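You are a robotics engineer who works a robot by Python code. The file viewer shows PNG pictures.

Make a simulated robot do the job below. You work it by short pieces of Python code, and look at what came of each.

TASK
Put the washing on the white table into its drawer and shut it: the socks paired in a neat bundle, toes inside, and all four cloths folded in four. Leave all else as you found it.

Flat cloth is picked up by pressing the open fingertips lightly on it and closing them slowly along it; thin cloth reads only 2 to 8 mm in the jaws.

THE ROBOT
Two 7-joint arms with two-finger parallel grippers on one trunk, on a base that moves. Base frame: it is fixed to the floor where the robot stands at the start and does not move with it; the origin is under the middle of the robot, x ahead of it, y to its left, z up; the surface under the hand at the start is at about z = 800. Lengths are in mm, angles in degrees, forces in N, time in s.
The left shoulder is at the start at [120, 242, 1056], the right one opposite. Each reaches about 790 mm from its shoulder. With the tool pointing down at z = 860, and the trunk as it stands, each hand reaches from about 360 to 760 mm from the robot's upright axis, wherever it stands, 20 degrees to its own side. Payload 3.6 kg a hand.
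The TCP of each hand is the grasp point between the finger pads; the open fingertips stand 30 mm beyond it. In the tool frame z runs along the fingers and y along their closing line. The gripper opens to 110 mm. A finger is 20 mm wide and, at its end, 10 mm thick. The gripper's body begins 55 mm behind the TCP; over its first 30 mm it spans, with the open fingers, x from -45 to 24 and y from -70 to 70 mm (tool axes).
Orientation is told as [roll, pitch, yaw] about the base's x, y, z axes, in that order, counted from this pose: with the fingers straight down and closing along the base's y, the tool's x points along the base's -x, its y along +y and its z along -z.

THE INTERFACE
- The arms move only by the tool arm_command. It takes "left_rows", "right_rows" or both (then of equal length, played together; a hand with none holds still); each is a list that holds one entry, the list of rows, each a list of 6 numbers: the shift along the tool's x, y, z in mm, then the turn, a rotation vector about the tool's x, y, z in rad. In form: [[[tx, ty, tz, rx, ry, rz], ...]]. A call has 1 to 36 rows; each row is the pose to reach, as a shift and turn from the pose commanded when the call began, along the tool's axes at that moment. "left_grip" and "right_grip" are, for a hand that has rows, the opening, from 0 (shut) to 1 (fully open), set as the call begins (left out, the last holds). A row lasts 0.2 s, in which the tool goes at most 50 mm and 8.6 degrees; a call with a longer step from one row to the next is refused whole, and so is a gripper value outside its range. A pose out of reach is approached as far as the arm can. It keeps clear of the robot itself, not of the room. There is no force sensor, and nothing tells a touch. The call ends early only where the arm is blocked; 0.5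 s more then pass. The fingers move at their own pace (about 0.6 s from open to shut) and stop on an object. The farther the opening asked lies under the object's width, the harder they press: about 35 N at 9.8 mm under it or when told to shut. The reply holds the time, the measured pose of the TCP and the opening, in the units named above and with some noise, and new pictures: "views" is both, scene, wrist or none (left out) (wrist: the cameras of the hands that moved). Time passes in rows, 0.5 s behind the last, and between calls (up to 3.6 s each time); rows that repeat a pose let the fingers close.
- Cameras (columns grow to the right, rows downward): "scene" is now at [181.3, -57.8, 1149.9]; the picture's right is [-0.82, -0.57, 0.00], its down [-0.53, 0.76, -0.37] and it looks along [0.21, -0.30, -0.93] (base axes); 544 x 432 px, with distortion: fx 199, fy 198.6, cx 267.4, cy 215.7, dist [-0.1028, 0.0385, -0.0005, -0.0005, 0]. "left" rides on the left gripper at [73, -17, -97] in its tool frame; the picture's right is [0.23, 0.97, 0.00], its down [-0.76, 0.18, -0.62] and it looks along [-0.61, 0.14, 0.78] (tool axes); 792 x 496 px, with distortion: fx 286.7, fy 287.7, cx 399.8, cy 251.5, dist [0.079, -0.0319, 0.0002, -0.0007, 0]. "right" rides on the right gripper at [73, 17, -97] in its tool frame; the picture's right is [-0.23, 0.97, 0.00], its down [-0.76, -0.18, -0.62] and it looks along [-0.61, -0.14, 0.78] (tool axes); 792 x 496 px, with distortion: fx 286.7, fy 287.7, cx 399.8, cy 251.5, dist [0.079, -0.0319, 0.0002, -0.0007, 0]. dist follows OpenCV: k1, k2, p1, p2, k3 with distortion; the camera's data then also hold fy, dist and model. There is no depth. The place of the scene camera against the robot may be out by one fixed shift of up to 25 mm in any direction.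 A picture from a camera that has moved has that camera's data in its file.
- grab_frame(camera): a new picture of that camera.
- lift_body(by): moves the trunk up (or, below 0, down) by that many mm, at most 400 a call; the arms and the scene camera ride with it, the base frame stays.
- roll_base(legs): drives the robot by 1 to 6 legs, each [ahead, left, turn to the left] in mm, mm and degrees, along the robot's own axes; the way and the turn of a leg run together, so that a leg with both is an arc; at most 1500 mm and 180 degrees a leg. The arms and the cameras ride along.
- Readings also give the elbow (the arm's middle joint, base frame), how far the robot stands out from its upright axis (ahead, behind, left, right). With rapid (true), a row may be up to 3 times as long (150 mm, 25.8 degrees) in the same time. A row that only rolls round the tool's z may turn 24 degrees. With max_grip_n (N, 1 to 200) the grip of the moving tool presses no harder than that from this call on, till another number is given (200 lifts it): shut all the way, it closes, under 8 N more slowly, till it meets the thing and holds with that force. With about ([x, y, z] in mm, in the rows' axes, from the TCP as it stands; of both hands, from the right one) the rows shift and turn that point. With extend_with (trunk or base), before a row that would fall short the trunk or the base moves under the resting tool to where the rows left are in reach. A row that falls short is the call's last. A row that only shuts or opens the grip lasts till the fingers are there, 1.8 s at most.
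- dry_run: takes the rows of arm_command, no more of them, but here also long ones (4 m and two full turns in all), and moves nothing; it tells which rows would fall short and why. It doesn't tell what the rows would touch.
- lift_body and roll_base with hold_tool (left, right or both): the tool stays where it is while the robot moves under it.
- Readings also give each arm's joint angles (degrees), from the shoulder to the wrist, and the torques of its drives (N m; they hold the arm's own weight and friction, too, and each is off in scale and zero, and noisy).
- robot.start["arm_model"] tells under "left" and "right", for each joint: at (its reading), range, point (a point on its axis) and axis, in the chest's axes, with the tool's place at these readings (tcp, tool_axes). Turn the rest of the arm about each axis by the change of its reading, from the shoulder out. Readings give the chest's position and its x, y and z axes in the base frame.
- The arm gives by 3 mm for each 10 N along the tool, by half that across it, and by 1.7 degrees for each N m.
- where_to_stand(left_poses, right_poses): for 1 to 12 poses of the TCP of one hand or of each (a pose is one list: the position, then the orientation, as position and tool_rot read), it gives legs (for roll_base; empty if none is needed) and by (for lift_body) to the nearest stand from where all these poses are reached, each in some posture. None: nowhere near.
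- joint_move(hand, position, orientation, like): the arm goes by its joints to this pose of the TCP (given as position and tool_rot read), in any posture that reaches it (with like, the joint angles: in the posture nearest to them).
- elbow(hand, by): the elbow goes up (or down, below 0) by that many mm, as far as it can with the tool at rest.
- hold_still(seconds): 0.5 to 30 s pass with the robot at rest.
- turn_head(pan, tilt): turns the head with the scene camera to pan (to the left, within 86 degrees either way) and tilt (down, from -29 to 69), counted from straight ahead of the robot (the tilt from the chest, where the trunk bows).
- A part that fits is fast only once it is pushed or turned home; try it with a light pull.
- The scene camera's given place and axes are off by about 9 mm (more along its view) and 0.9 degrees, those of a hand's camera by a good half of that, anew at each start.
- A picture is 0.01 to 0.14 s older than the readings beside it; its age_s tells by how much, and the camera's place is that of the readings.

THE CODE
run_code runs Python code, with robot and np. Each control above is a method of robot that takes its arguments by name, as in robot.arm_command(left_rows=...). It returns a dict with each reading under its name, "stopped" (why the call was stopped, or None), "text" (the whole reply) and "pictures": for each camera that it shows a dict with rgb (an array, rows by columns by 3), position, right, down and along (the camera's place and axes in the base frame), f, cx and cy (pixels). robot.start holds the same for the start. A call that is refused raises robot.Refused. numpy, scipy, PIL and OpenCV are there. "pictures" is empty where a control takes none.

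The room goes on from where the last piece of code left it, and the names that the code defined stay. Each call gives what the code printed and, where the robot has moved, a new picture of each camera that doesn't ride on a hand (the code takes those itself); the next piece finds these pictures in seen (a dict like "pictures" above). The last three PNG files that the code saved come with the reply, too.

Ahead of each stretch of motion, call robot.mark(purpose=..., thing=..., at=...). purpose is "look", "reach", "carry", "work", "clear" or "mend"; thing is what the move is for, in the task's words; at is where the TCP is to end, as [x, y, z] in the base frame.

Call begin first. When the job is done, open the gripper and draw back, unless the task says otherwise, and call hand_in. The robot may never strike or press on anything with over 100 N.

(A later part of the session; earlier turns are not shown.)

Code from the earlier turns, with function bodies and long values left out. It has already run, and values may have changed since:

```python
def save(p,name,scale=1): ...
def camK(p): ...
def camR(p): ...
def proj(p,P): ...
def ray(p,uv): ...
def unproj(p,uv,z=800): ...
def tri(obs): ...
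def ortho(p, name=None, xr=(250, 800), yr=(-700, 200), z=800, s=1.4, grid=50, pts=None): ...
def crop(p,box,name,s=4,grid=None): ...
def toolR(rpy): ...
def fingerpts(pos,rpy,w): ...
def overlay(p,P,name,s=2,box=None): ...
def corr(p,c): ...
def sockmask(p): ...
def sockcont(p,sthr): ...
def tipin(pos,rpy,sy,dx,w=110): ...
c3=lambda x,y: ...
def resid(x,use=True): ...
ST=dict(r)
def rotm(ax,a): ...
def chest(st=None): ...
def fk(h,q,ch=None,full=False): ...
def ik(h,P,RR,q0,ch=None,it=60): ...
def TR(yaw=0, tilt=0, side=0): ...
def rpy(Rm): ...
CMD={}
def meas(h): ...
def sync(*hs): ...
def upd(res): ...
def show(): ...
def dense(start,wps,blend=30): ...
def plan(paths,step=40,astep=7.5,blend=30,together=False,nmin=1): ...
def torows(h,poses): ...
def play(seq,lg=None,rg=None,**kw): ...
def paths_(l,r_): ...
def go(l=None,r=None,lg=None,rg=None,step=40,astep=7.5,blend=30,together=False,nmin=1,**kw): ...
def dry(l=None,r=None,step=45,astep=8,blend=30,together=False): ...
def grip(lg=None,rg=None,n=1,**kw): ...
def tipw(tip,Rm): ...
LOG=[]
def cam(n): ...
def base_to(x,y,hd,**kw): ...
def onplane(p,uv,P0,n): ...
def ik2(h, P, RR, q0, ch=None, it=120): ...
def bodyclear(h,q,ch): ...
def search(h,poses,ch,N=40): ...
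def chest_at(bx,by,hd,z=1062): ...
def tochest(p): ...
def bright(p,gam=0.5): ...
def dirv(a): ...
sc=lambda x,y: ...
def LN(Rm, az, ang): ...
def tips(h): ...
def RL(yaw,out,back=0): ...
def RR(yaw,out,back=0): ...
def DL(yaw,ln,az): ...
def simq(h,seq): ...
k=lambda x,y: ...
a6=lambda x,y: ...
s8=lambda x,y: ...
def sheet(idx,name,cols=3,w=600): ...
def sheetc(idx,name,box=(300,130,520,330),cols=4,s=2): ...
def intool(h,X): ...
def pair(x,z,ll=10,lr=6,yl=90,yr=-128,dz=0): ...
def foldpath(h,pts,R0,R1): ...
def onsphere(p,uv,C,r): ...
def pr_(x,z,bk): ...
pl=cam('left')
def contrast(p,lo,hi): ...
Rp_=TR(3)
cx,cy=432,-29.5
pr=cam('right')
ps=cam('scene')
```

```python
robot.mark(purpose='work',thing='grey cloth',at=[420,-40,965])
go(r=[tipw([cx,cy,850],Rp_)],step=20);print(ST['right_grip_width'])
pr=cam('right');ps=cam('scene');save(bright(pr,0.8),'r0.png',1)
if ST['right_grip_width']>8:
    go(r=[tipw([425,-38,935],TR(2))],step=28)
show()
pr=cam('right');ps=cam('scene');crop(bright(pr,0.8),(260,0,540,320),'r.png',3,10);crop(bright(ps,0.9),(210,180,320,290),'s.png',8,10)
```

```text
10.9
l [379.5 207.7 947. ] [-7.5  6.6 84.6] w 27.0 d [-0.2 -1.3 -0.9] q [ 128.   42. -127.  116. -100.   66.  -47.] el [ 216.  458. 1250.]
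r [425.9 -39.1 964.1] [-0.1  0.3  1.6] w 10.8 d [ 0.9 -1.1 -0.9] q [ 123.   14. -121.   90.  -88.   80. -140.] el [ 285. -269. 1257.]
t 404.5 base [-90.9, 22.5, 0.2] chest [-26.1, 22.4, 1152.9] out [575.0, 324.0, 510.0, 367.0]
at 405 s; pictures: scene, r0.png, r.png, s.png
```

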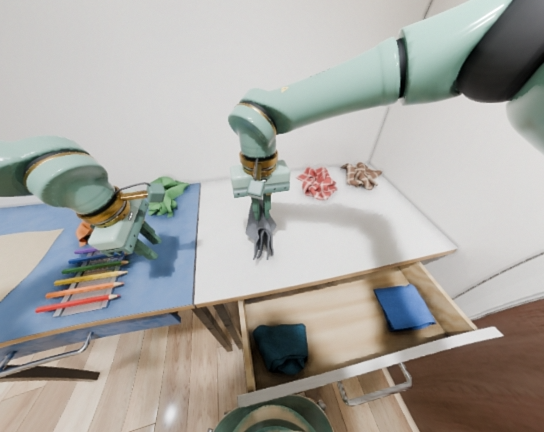

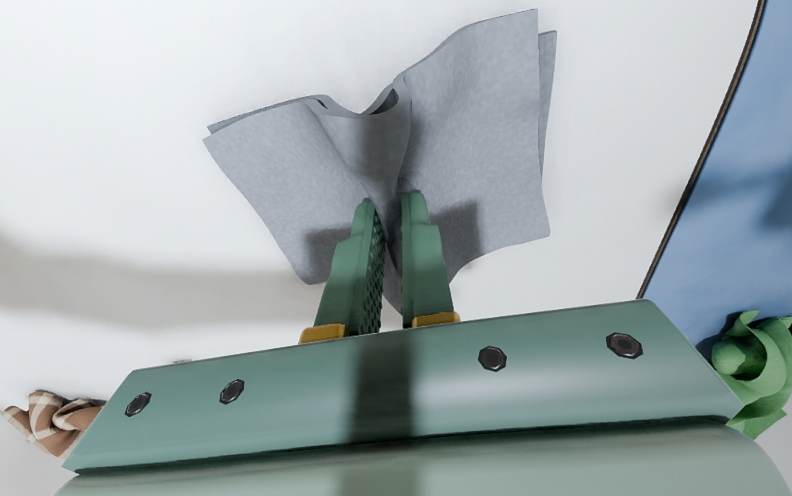

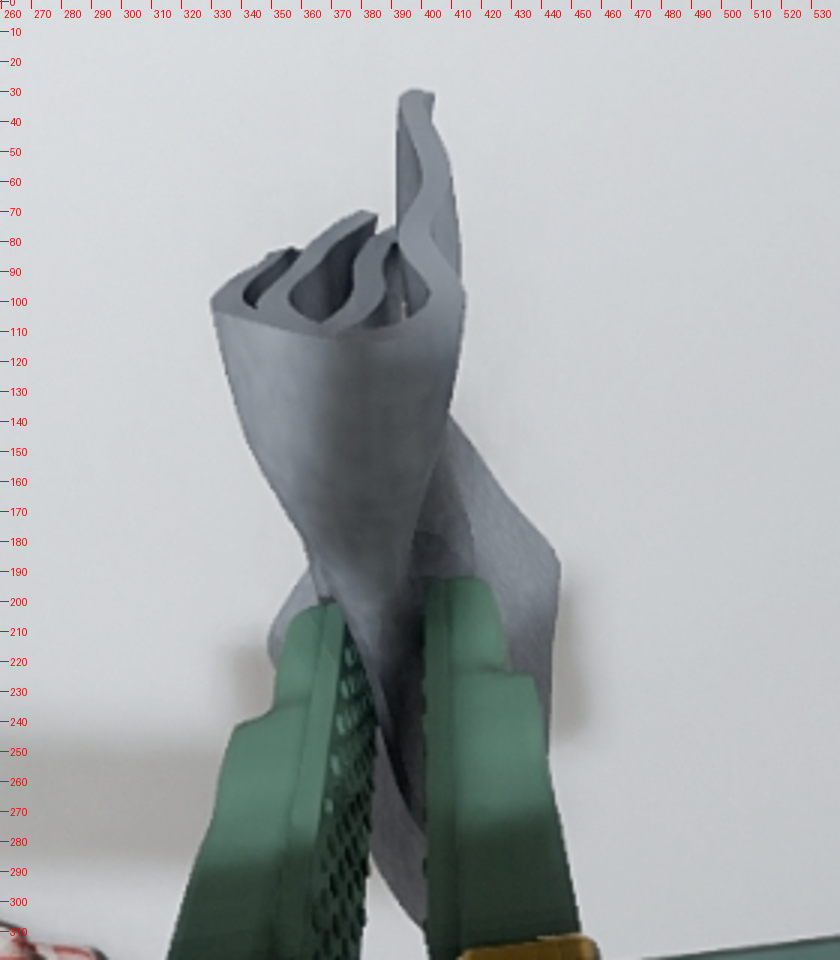

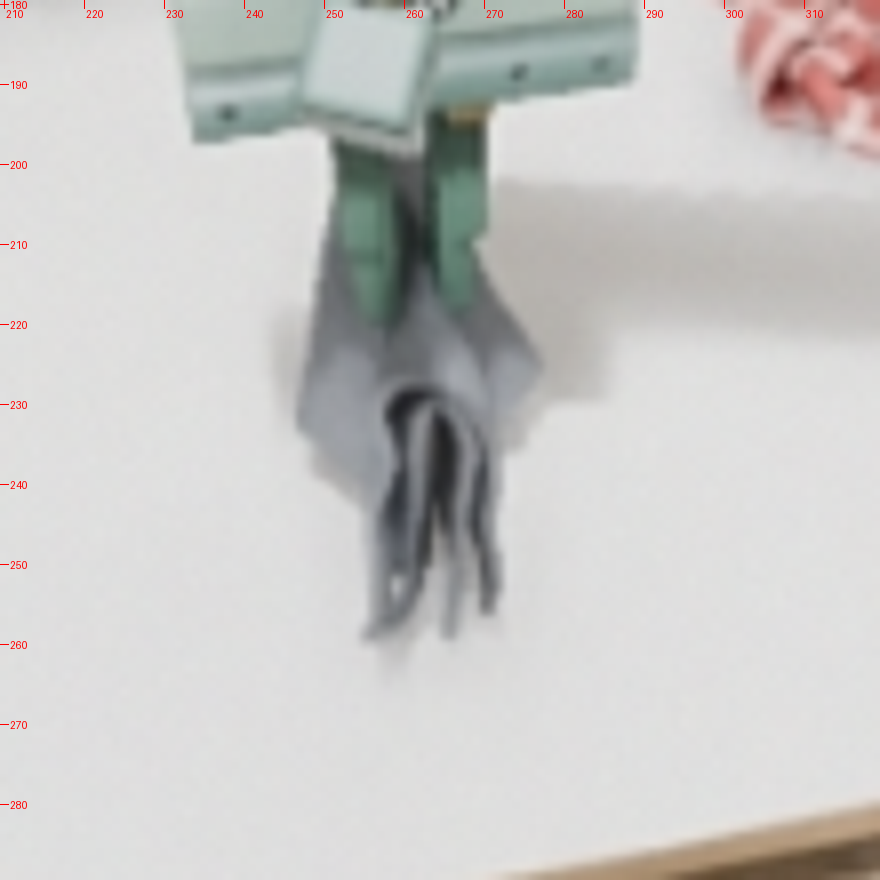

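```python
Rd=TR(1.5)
robot.mark(purpose='carry',thing='grey cloth',at=[228,-163,713])
W=[tipw([335,-160,946],Rd),tipw([243,-285,935],Rd),tipw([229,-372,850],LN(Rd,91.5,6)),tipw([228,-372,795],LN(Rd,91.5,12))]
W2=[tipw([228,-345,772],LN(Rd,91.5,14)),tipw([228,-262,752],LN(Rd,91.5,14)),tipw([228,-220,728],LN(Rd,91.5,12)),tipw([228,-187,702],LN(Rd,91.5,10)),tipw([228,-165,685],LN(Rd,91.5,8))]
t=dry(r=W+W2)
if 'every row' in t:
    go(r=W+W2,step=[38,38,34,26,18,20,20,20,16],blend=18);show()
    pr=cam('right');ps=cam('scene');save(bright(pr,0.8),'r.png',1.2)
    ortho(bright(pr,0.8),'o.png',xr=(110,320),yr=(-350,-100),z=672,s=4,grid=20)
    ortho(bright(ps,0.8),'o2.png',xr=(110,320),yr=(-350,-100),z=672,s=4,grid=20)
```

```text
17 rows: every row is in reach
l [379.4 207.6 947.1] [-7.6  6.6 84.6] w 27.0 d [-0.3 -1.4 -0.8] q [ 128.   42. -128.  116. -100.   66.  -47.] el [ 218.  457. 1244.]
r [ 227.8 -159.2  714.6] [-8.2  0.2  1.2] w 10.1 d [-0.1  1.6 -0.1] q [  78.   37. -119.  120. -154.   88. -110.] el [ 235. -387. 1041.]
t 410.6 base [-90.9, 22.5, 0.2] chest [-27.0, 20.9, 1154.6] out [523.0, 324.0, 510.0, 484.0]
at 411 s; pictures: scene, r.png, o.png, o2.png
```

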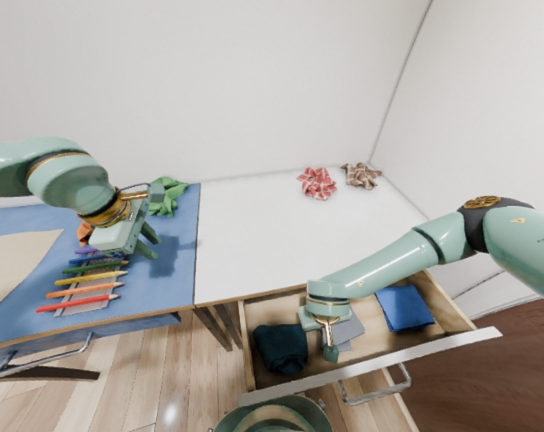

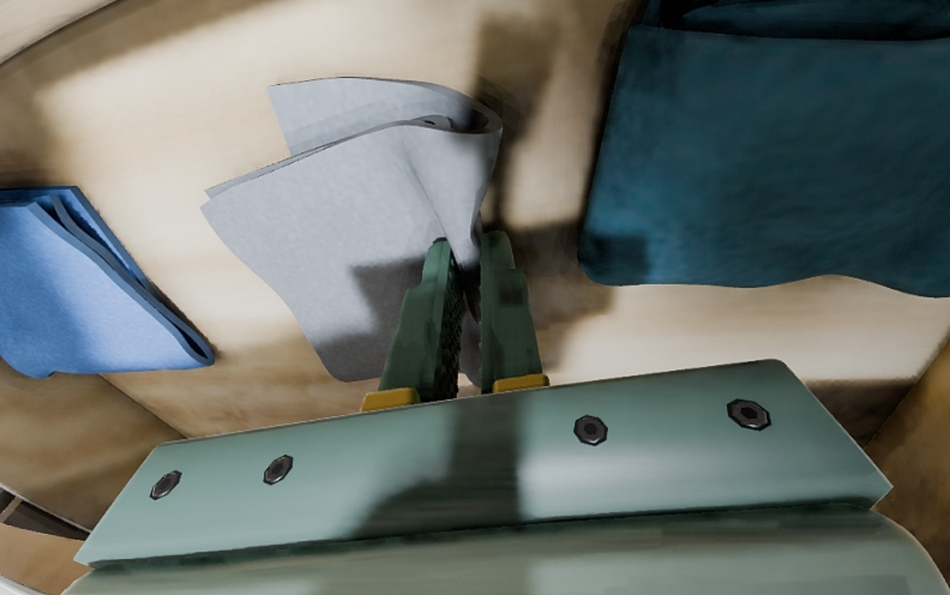

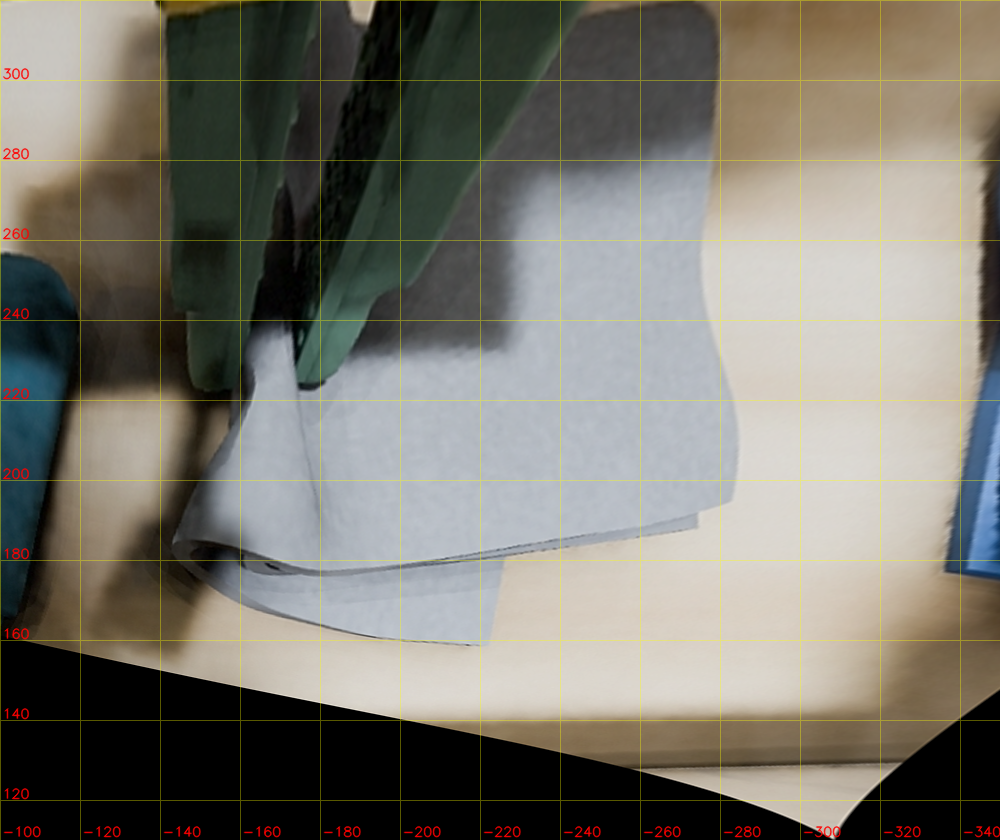

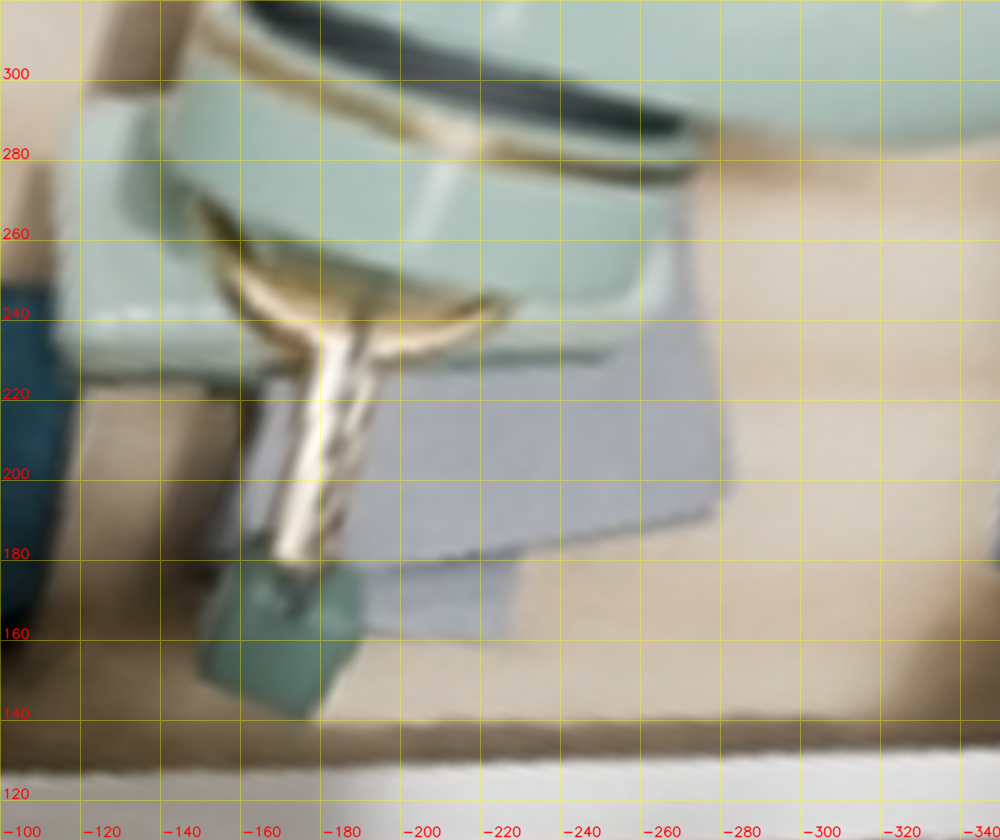

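```python
robot.mark(purpose='mend',thing='grey cloth',at=[228,-155,755])
W=[tipw([228,-168,728],LN(Rd,91.5,27))]
t=dry(r=W)
if 'every row' in t:
    go(r=W,step=16,astep=6);show()
    pr=cam('right');ps=cam('scene');save(bright(pr,0.8),'r.png',1.2)
    ortho(bright(pr,0.8),'o.png',xr=(110,320),yr=(-350,-100),z=672,s=4,grid=20)
    ortho(bright(ps,0.8),'o2.png',xr=(110,320),yr=(-350,-100),z=672,s=4,grid=20)
```

```text
4 rows: every row is in reach
l [379.5 207.7 947. ] [-7.5  6.6 84.6] w 27.0 d [-0.2 -1.3 -0.9] q [ 128.   42. -128.  116. -100.   66.  -47.] el [ 218.  457. 1244.]
r [ 228.  -153.2  756.2] [-27.    0.2   1.5] w 8.8 d [0.4 1.2 1.5] q [  87.   22. -124.  119. -150.  109. -110.] el [ 284. -314. 1068.]
t 412.2 base [-90.9, 22.5, 0.2] chest [-26.9, 21.1, 1154.6] out [523.0, 324.0, 510.0, 407.0]
at 412 s; pictures: scene, r.png, o.png, o2.png
```

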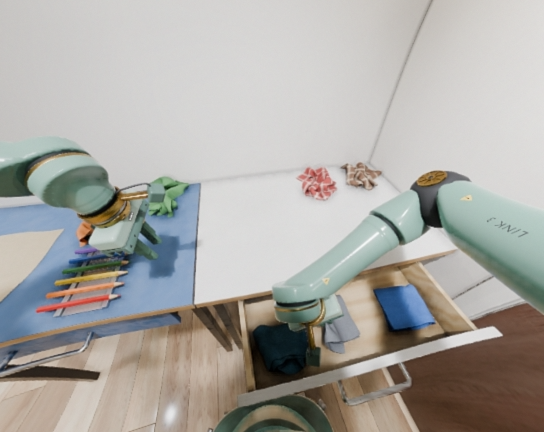

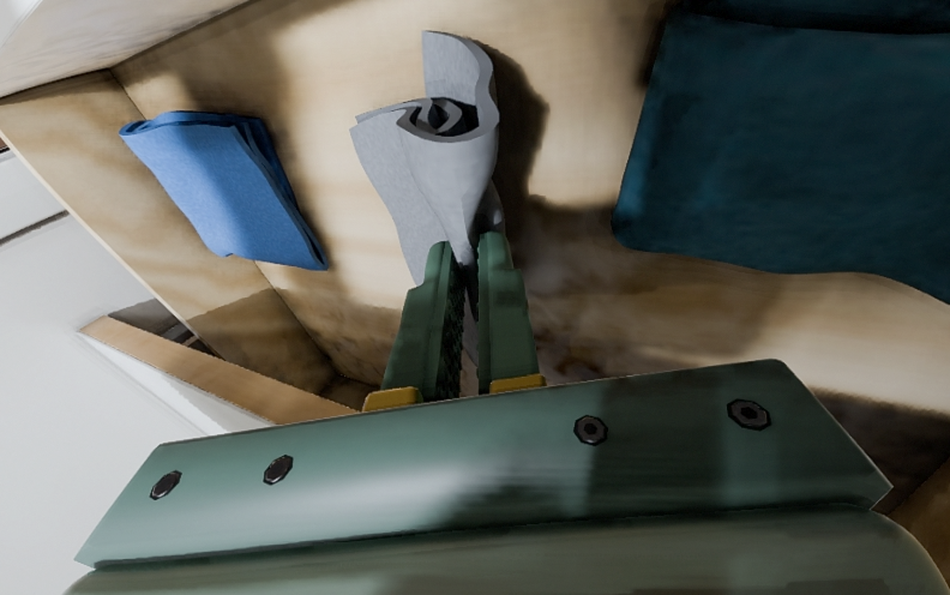

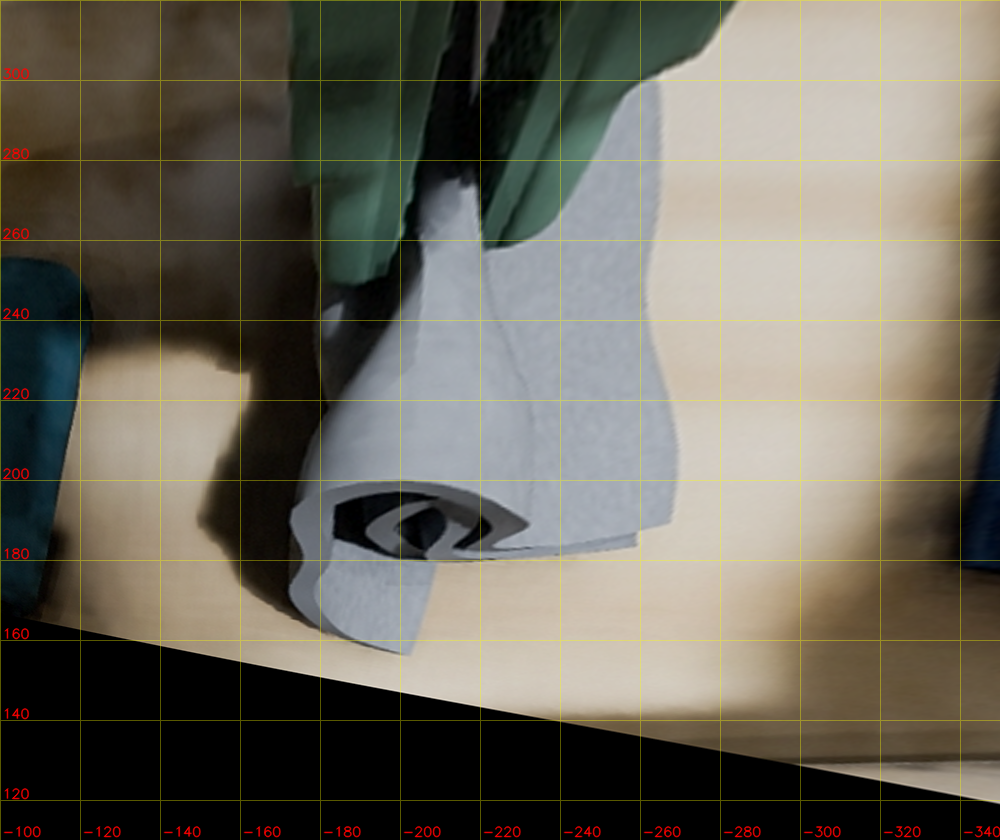

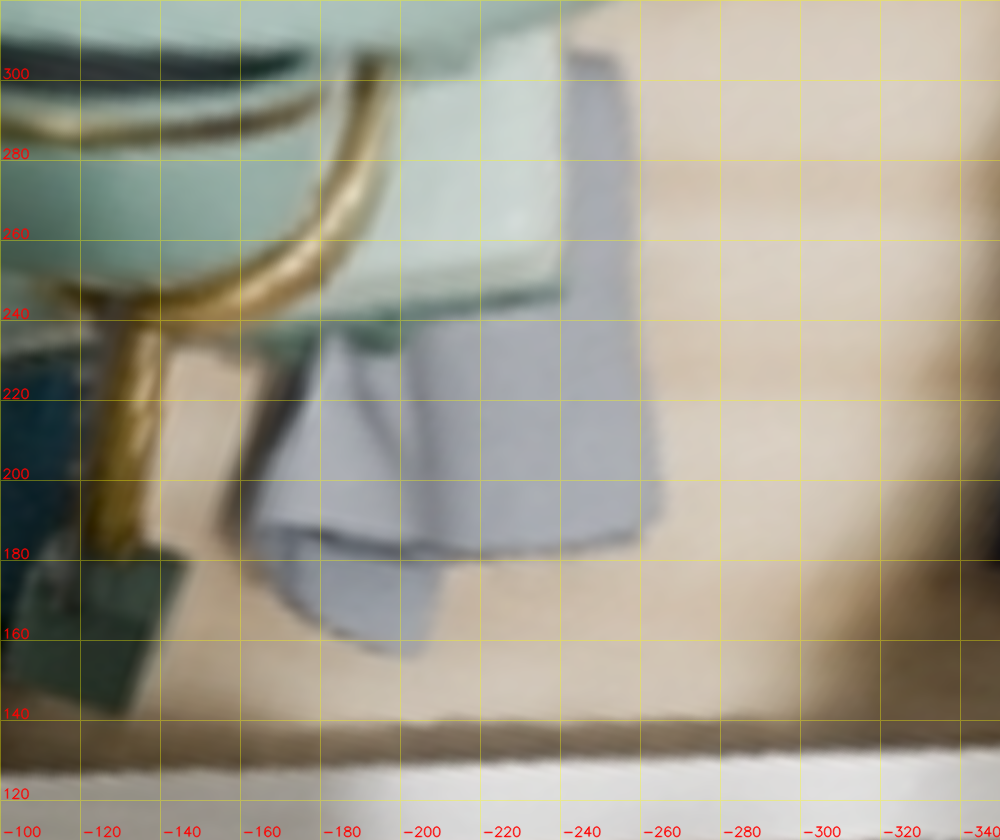

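```python
ih=[i for i in range(len(LOG)) if abs(LOG[i]['t']-404.5)<0.2];print(ih,[LOG[i]['name'] for i in ih])
hr,hs=LOG[ih[0]],LOG[ih[1]]
Ct=np.array(hr['st']['right_position'])-[0,0,30]
for a in [(399,31),(357,82),(382,72),(390,77)]:
    for b_ in [(258,251),(255,259.5),(265.5,259),(270.5,256),(256,258)]:
        X,e=tri([(hr,a),(hs,b_)])
        if e[0]<4: print(a,b_,np.round(X-Ct),np.round(e[0],1),'len',round(np.linalg.norm(X-Ct)))
crop(bright(pr,0.8),(270,10,450,190),'r.png',5,10)
ip=[i for i in range(len(LOG)) if 401<LOG[i]['t']<403.6];print(ip,[(LOG[i]['name'],LOG[i]['t']) for i in ip])
ortho(LOG[ip[0]],'o.png',xr=(330,550),yr=(-200,160),z=805,s=3,grid=20)
ortho(LOG[ip[1]],'o2.png',xr=(330,550),yr=(-200,160),z=805,s=3,grid=20)
```

```text
[211, 212] ['right', 'scene']
(399, 31) (258, 251) [-66.  19. -44.] 0.4 len 82
(399, 31) (256, 258) [-66.  22. -72.] 3.6 len 100
(357, 82) (270.5, 256) [ -44.  -14. -105.] 0.9 len 115
(382, 72) (265.5, 259) [ -46.    1. -114.] 1.0 len 123
(390, 77) (265.5, 259) [ -41.    3. -121.] 3.5 len 128
[207, 208, 209, 210] [('right', 402.0), ('scene', 402.0), ('right', 403.2), ('scene', 403.2)]
at 412 s; pictures: r.png, o.png, o2.png
```

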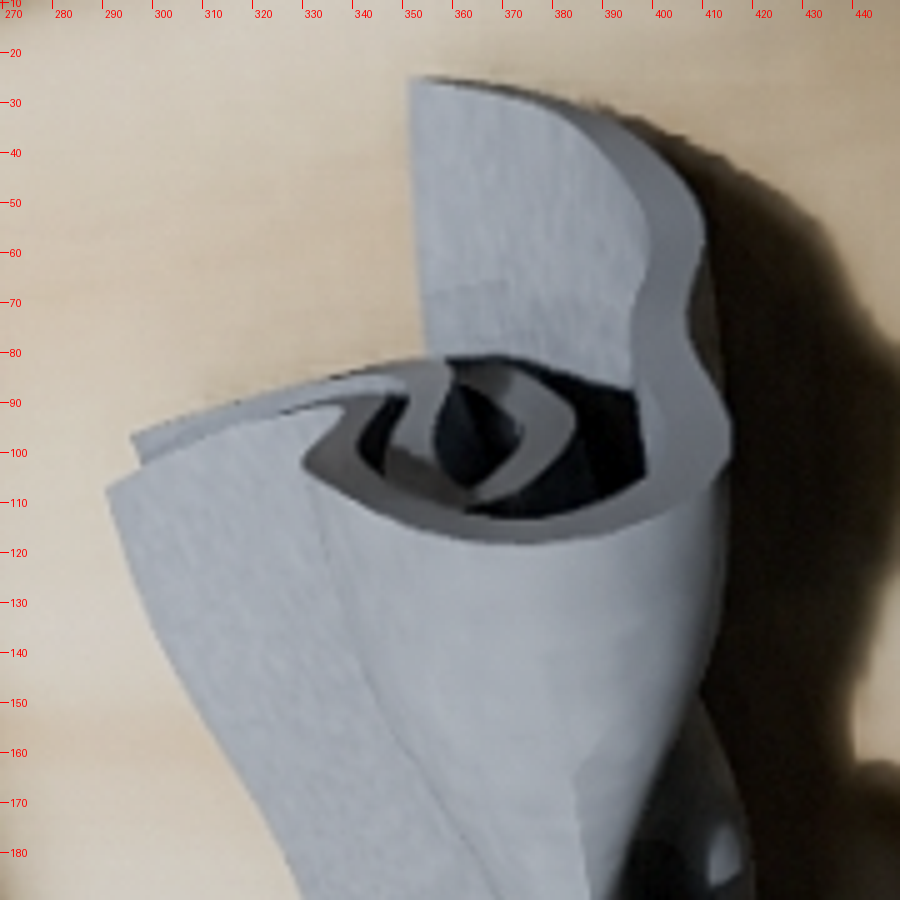

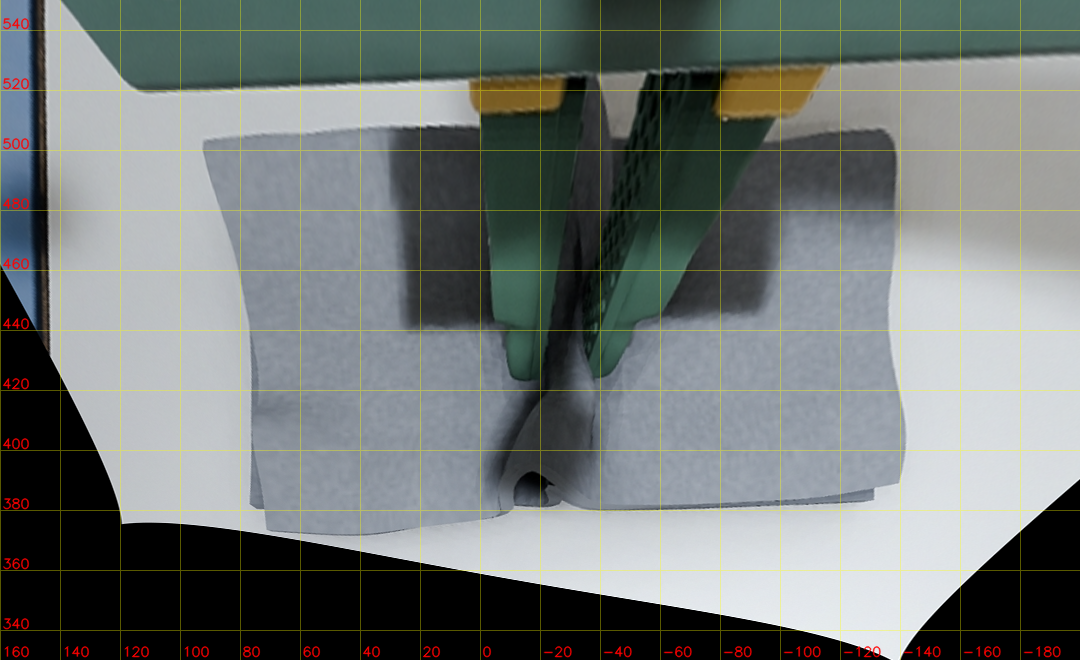

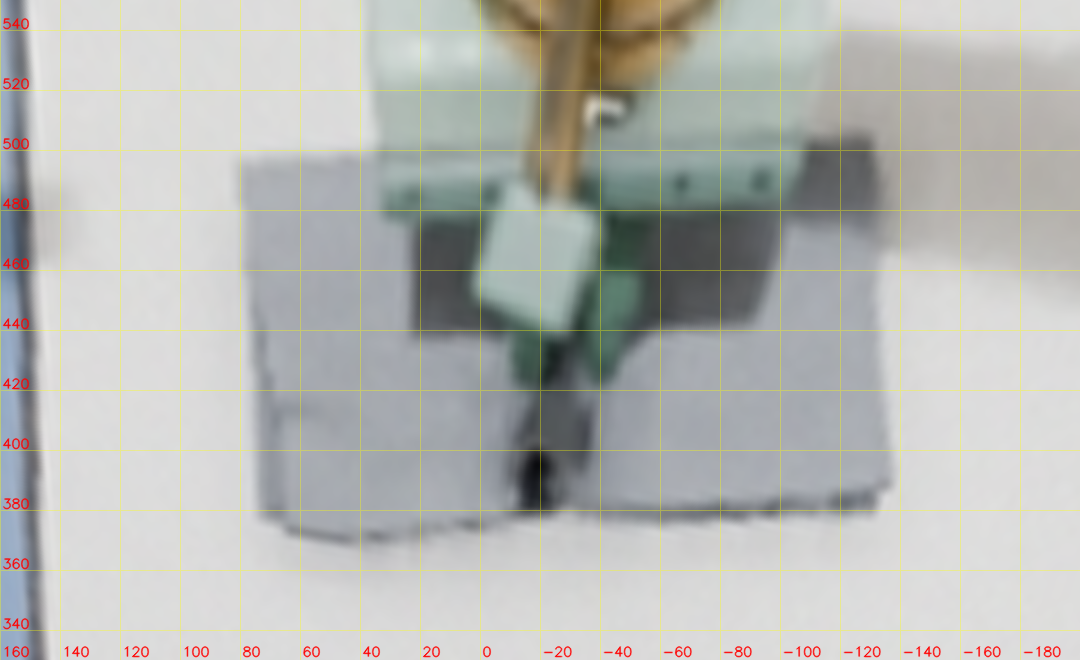

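```python
robot.mark(purpose='mend',thing='grey cloth',at=[415,-85,1080])
Rw=[tipw([230,-195,810],LN(Rd,91.5,12)),tipw([248,-185,880],TR(-5)),tipw([275,-165,950],TR(-18)),tipw([415,-85,1050],TR(-65))]
t=dry(r=Rw)
if 'every row' in t:
    go(r=Rw,step=38);show()
```

```text
13 rows: every row is in reach
l [379.5 207.6 947. ] [-7.5  6.6 84.6] w 27.0 d [-0.2 -1.4 -0.9] q [ 128.   42. -128.  116. -100.   66.  -47.] el [ 218.  457. 1244.]
r [ 416.2  -85.3 1080.8] [ -0.2   0.4 -65.1] w 8.1 d [ 1.2 -0.3  0.8] q [ 117.   27.  -91.   92. -115.  118.  -88.] el [ 273. -336. 1230.]
t 415.7 base [-90.9, 22.5, 0.2] chest [-26.9, 21.0, 1154.8] out [567.0, 324.0, 510.0, 421.0]
at 416 s; pictures: scene
```

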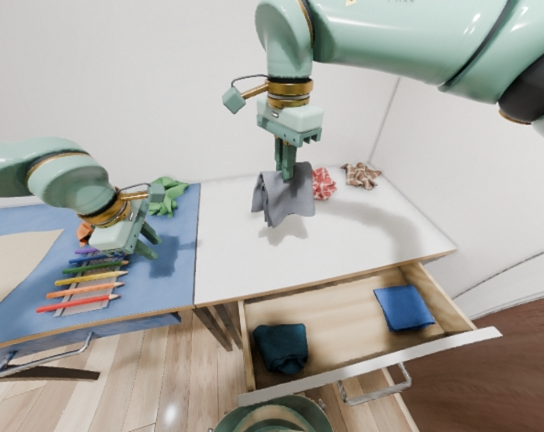

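```python
ps=cam('scene');pr=cam('right')
crop(bright(ps,0.9),(230,140,340,250),'s.png',8,10);crop(bright(pr,0.8),(270,0,520,280),'r.png',3.5,10)
```

```text
at 417 s; pictures: s.png, r.png
```

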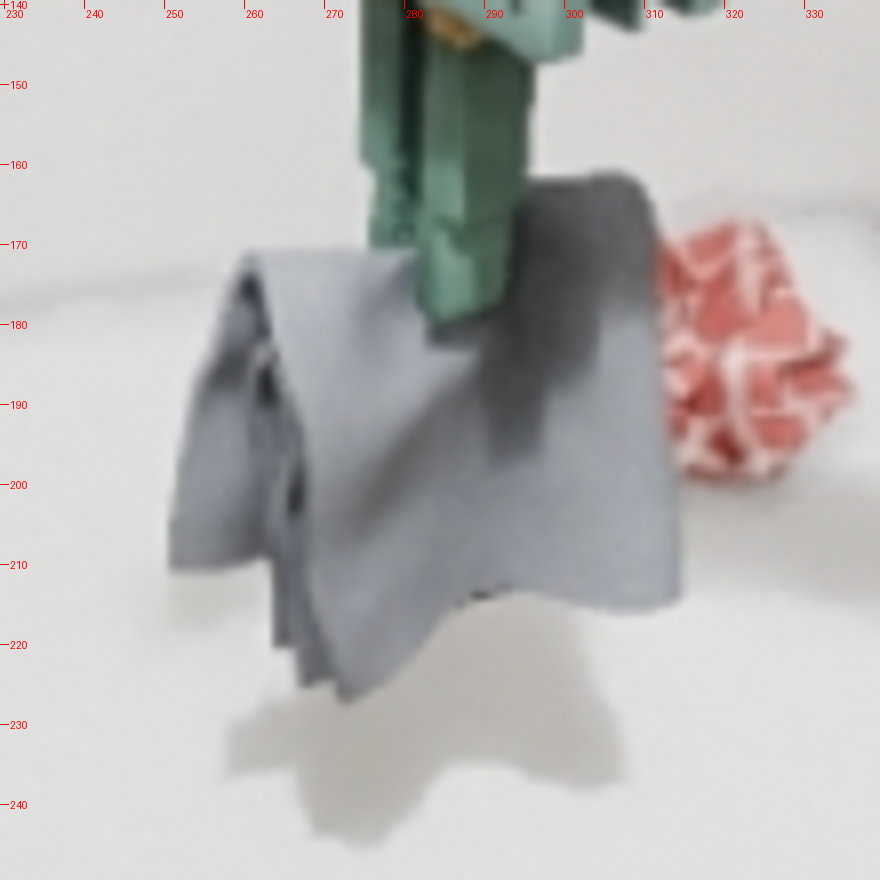

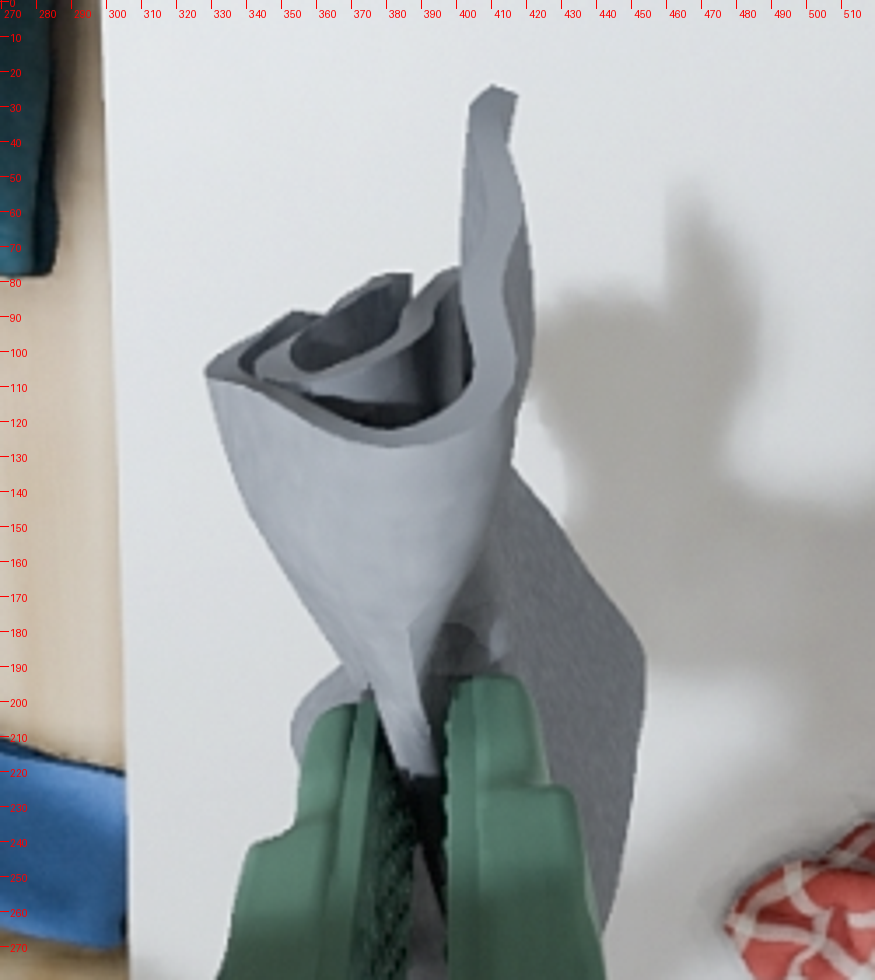

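```python
sync(); show()
ps=cam('scene'); pl=cam('left'); pr=cam('right')
save(ps,'s.png'); save(pl,'l.png'); save(pr,'r.png')
```

```text
l [379.5 207.6 947. ] [-7.5  6.6 84.6] w 27.0 d [0. 0. 0.] q [ 128.   42. -128.  116. -100.   66.  -47.] el [ 218.  457. 1244.]
r [ 416.2  -85.3 1080.8] [ -0.2   0.4 -65.1] w 8.1 d [0. 0. 0.] q [ 117.   27.  -91.   92. -115.  118.  -88.] el [ 273. -336. 1230.]
t 415.7 base [-90.9, 22.5, 0.2] chest [-26.9, 21.0, 1154.8] out [567.0, 324.0, 510.0, 421.0]
at 418 s; pictures: s.png, l.png, r.png
```

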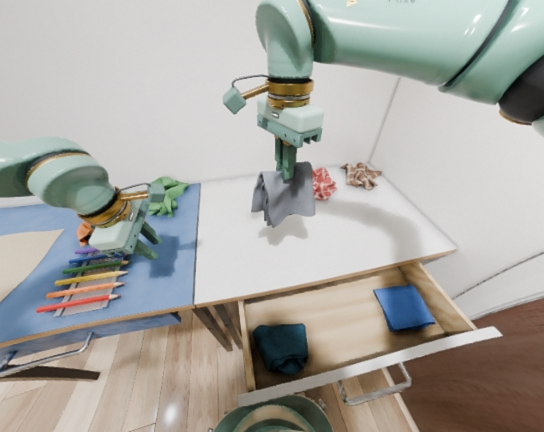

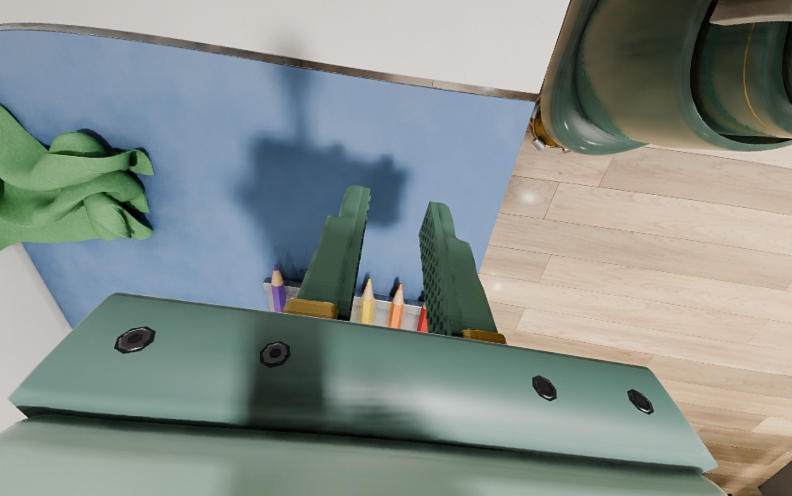

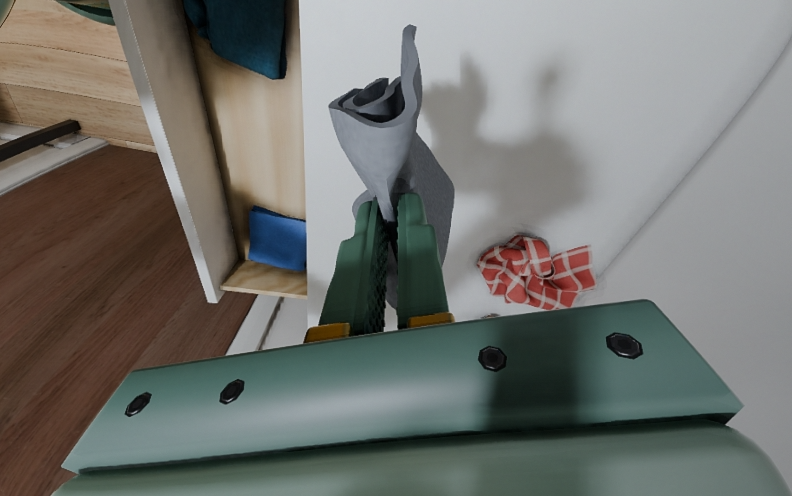

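```python
crop(ps,(235,150,335,240),'a.png',s=9,grid=10)
crop(pr,(310,0,480,230),'b.png',s=4.5,grid=20)
print(tri([(ps,(251,210.5)),(pr,(412,26))]))
```

```text
(array([412.6, -15.5, 968.9]), [0.42036429352763705, 0.4203642935276331])
at 418 s; pictures: a.png, b.png
```

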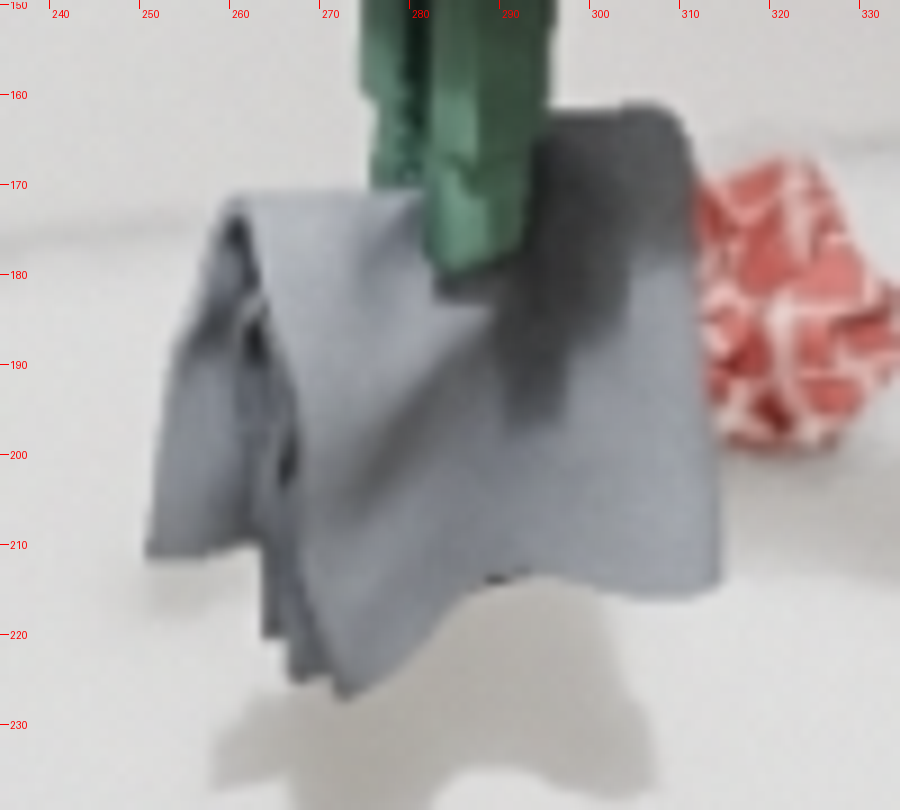

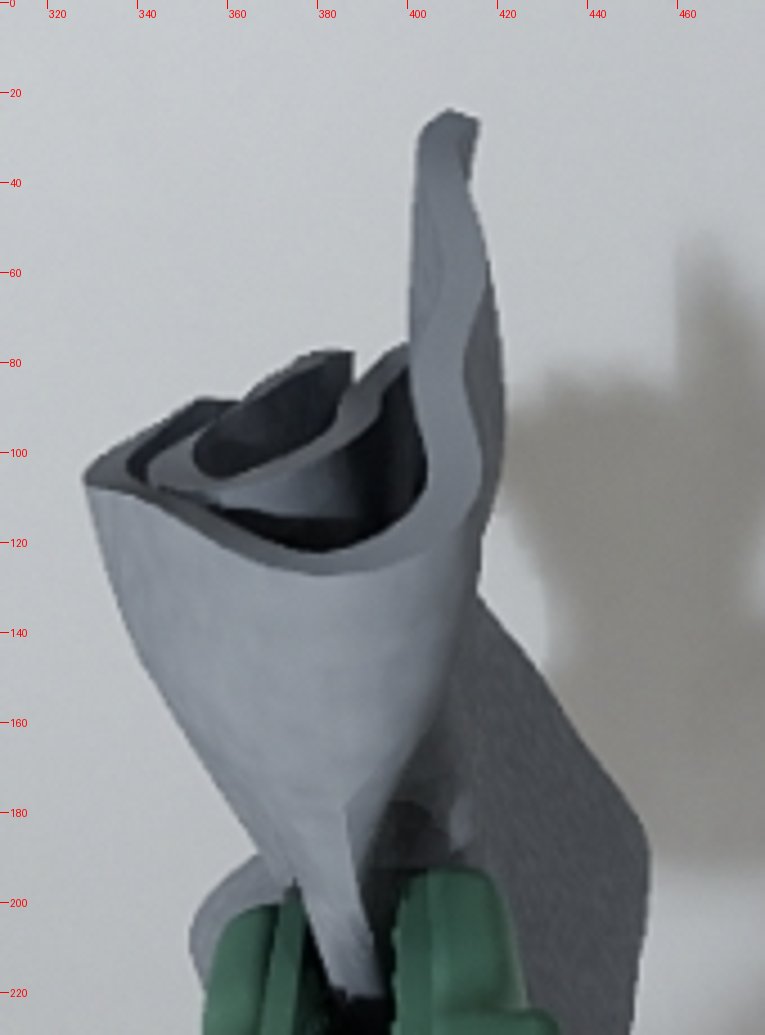

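```python
B=np.array([412.6,-15.5,968.9])
Rg=DL(112,68,112)
T=B+20*Rg[:,2]+11*Rg[:,0]
pre=T-65*Rg[:,2]
print(T,pre)
t=dry(l=[tipw(pre,Rg),tipw(T,Rg)])
if 'every row' in t:
    robot.mark(purpose='reach',thing='grey cloth',at=[float(v) for v in tipw(T,Rg)[0]])
    go(l=[tipw(pre,Rg)],lg=34,max_grip_n=25)
    ps=cam('scene'); pl=cam('left'); pr=cam('right')
    save(ps,'s.png'); save(pl,'l.png'); save(pr,'r.png')
    print([proj(p,B[None]) for p in (ps,pl,pr)])
```

```text
[421.1 -36.5 971.6] [398.5  19.4 996. ]
11 rows: every row is in reach
[array([[251.2, 210.6]]), array([[395.4, 195.2]]), array([[412.2,  24.9]])]
at 420 s; pictures: scene, s.png, l.png, r.png
```

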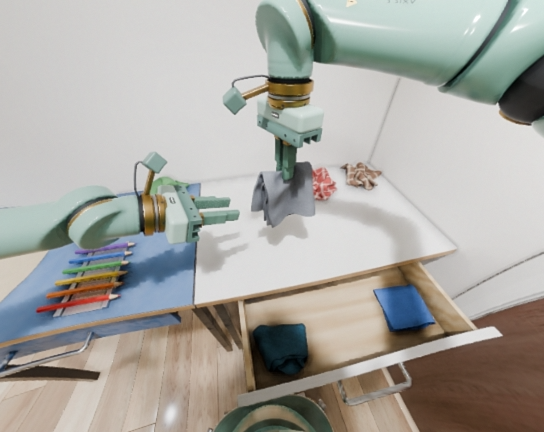

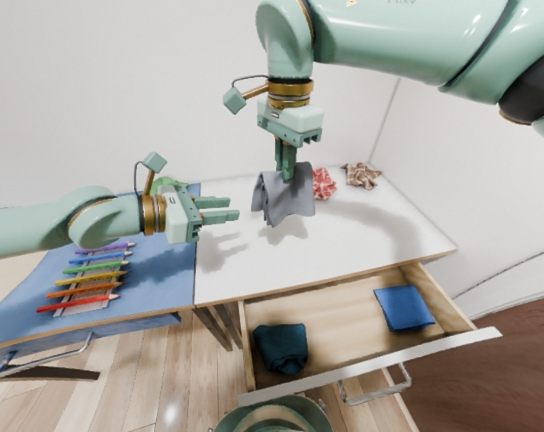

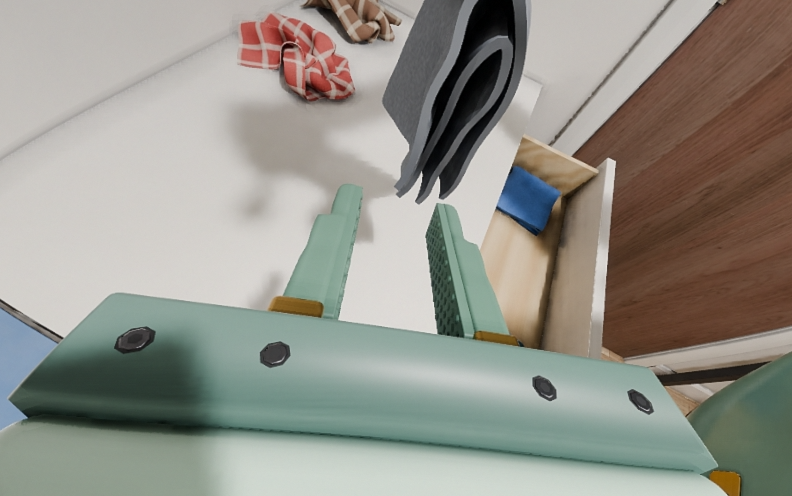

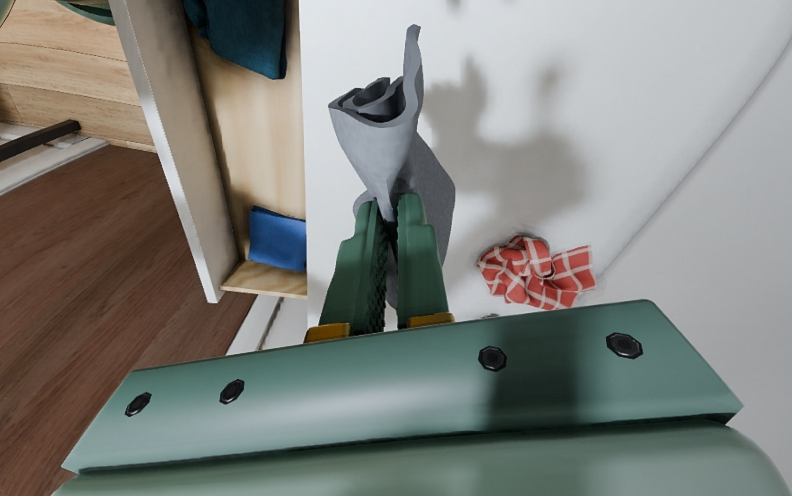

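```python
crop(pl,(330,0,560,260),'a.png',s=4,grid=20)
```

```text
at 420 s; pictures: a.png
```

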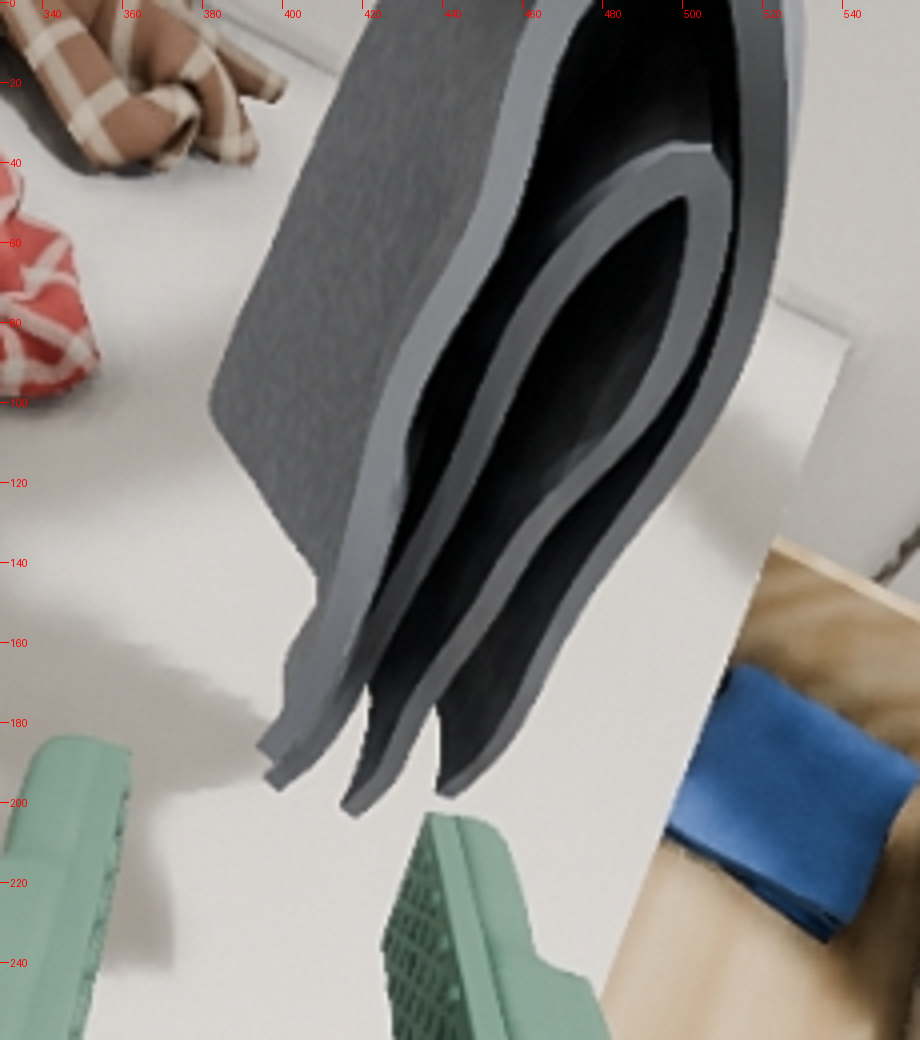

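```python
obs={'B':[(ps,(251,210.5)),(pl,(396,189)),(pr,(412,26))],
'2':[(ps,(264,220)),(pl,(398,195)),(pr,(399,77))],
'3':[(ps,(267,225)),(pl,(417,202)),(pr,(386,79))],
'4':[(ps,(272,227)),(pl,(441,198)),(pr,(353,89))],
'apex_in':[(pl,(503,42)),(pr,(345,104)),(ps,(263,184))],
'apex_out':[(pr,(331,106)),(ps,(260.5,172))],
'kink1':[(pl,(427,103)),(pr,(408,75))],
}
for k,o in obs.items():
    X,e=tri(o); print(k,X,np.round(e,1),'tool',intool('left',X))
```

```text
B [412.6 -16.  971.2] [1.8 2.  0.1] tool [-8.8  3.1 75.8]
2 [413.7 -44.  935.3] [2.1 4.  2.7] tool [-32.3  12.5 113.6]
3 [401.5 -48.9 931.4] [2.6 2.7 1.1] tool [-35.9  25.7 115.1]
4 [383.5 -57.  941.7] [2.  3.8 2.5] tool [-26.   45.4 111.9]
apex_in [ 392.4  -41.  1052.7] [3.  1.8 1.8] tool [72.6 31.2 59.7]
apex_out [ 390.   -36.7 1078.3] [0.1 0.1] tool [94.5 31.8 45.5]
kink1 [ 414.1  -31.3 1022.2] [1.2 1.2] tool [43.9  7.4 70.3]
at 420 s; pictures: none, as the robot has not moved
```

```python
def curve_tri(pa,A,pb,Bc):
    Bc=np.array(Bc,float);s=np.linspace(0,len(Bc)-1,200);Bd=np.c_[np.interp(s,range(len(Bc)),Bc[:,0]),np.interp(s,range(len(Bc)),Bc[:,1])]
    out=[]
    for a in A:
        r=[tri([(pa,a),(pb,tuple(b))]) for b in Bd];e=np.array([x[1][0] for x in r]);k=e.argmin();out.append((r[k][0],e[k],Bd[k]))
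    return out
for X,e,b in curve_tri(pl,[(398,195),(410,183),(420,163),(428,147),(438,126),(448,103)],pr,[(399,77),(392,86),(389,93),(378,100),(366,106)]):
    print(np.round(intool('left',X),1),round(e,1),b.round())
print()
for X,e,b in curve_tri(pl,[(396,189),(404,178),(412,160),(420,130),(427,103)],pr,[(412,26),(407,40),(410,58),(407,78),(410,100)]):
    print(np.round(intool('left',X),1),round(e,1),b.round())
```

```text
[-29.2  12.  111.9] 3.1 [399.  77.]
[-12.9  14.2 102.2] 0.4 [399.  77.]
[ 6.4 15.  92.3] 0.0 [397.  79.]
[19.  15.9 86.2] 0.0 [395.  82.]
[33.2 16.6 79.2] 0.0 [393.  85.]
[46.  16.8 72.8] 0.0 [391.  88.]

[-6.3  2.7 74.7] 0.5 [412.  26.]
[-13.2   9.6 109.2] 0.0 [408.  86.]
[14.1  6.8 72.9] 0.0 [408.  45.]
[25.6  9.4 92.1] 0.0 [410.  98.]
[47.4  4.1 51.4] 0.6 [412.  26.]
at 420 s; pictures: none, as the robot has not moved
```

```python
P,Rg=CMD['left']
Pn=P+61.5*Rg[:,2]-1.5*Rg[:,0]+3*Rg[:,1]
go(l=[(Pn,Rg)],step=30)
grip(lg=0,max_grip_n=25)
show()
ps=cam('scene'); pl=cam('left'); pr=cam('right')
save(pl,'l.png'); crop(ps,(200,140,340,250),'a.png',s=7,grid=10)
```

```text
l [409.   -6.  982.9] [  0.6  68.3 112.5] w 3.9 d [2.5 2.3 0.1] q [  86.   37.  -92.  113. -135.   22.   22.] el [ 250.  430. 1086.]
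r [ 415.9  -85.6 1080.7] [ -0.2   0.4 -65.1] w 8.1 d [-0.3 -0.3 -0.1] q [ 117.   27.  -91.   92. -115.  118.  -88.] el [ 273. -336. 1230.]
t 423.0 base [-90.9, 22.5, 0.2] chest [-26.8, 20.9, 1154.7] out [566.0, 324.0, 465.0, 422.0]
at 423 s; pictures: scene, l.png, a.png
```

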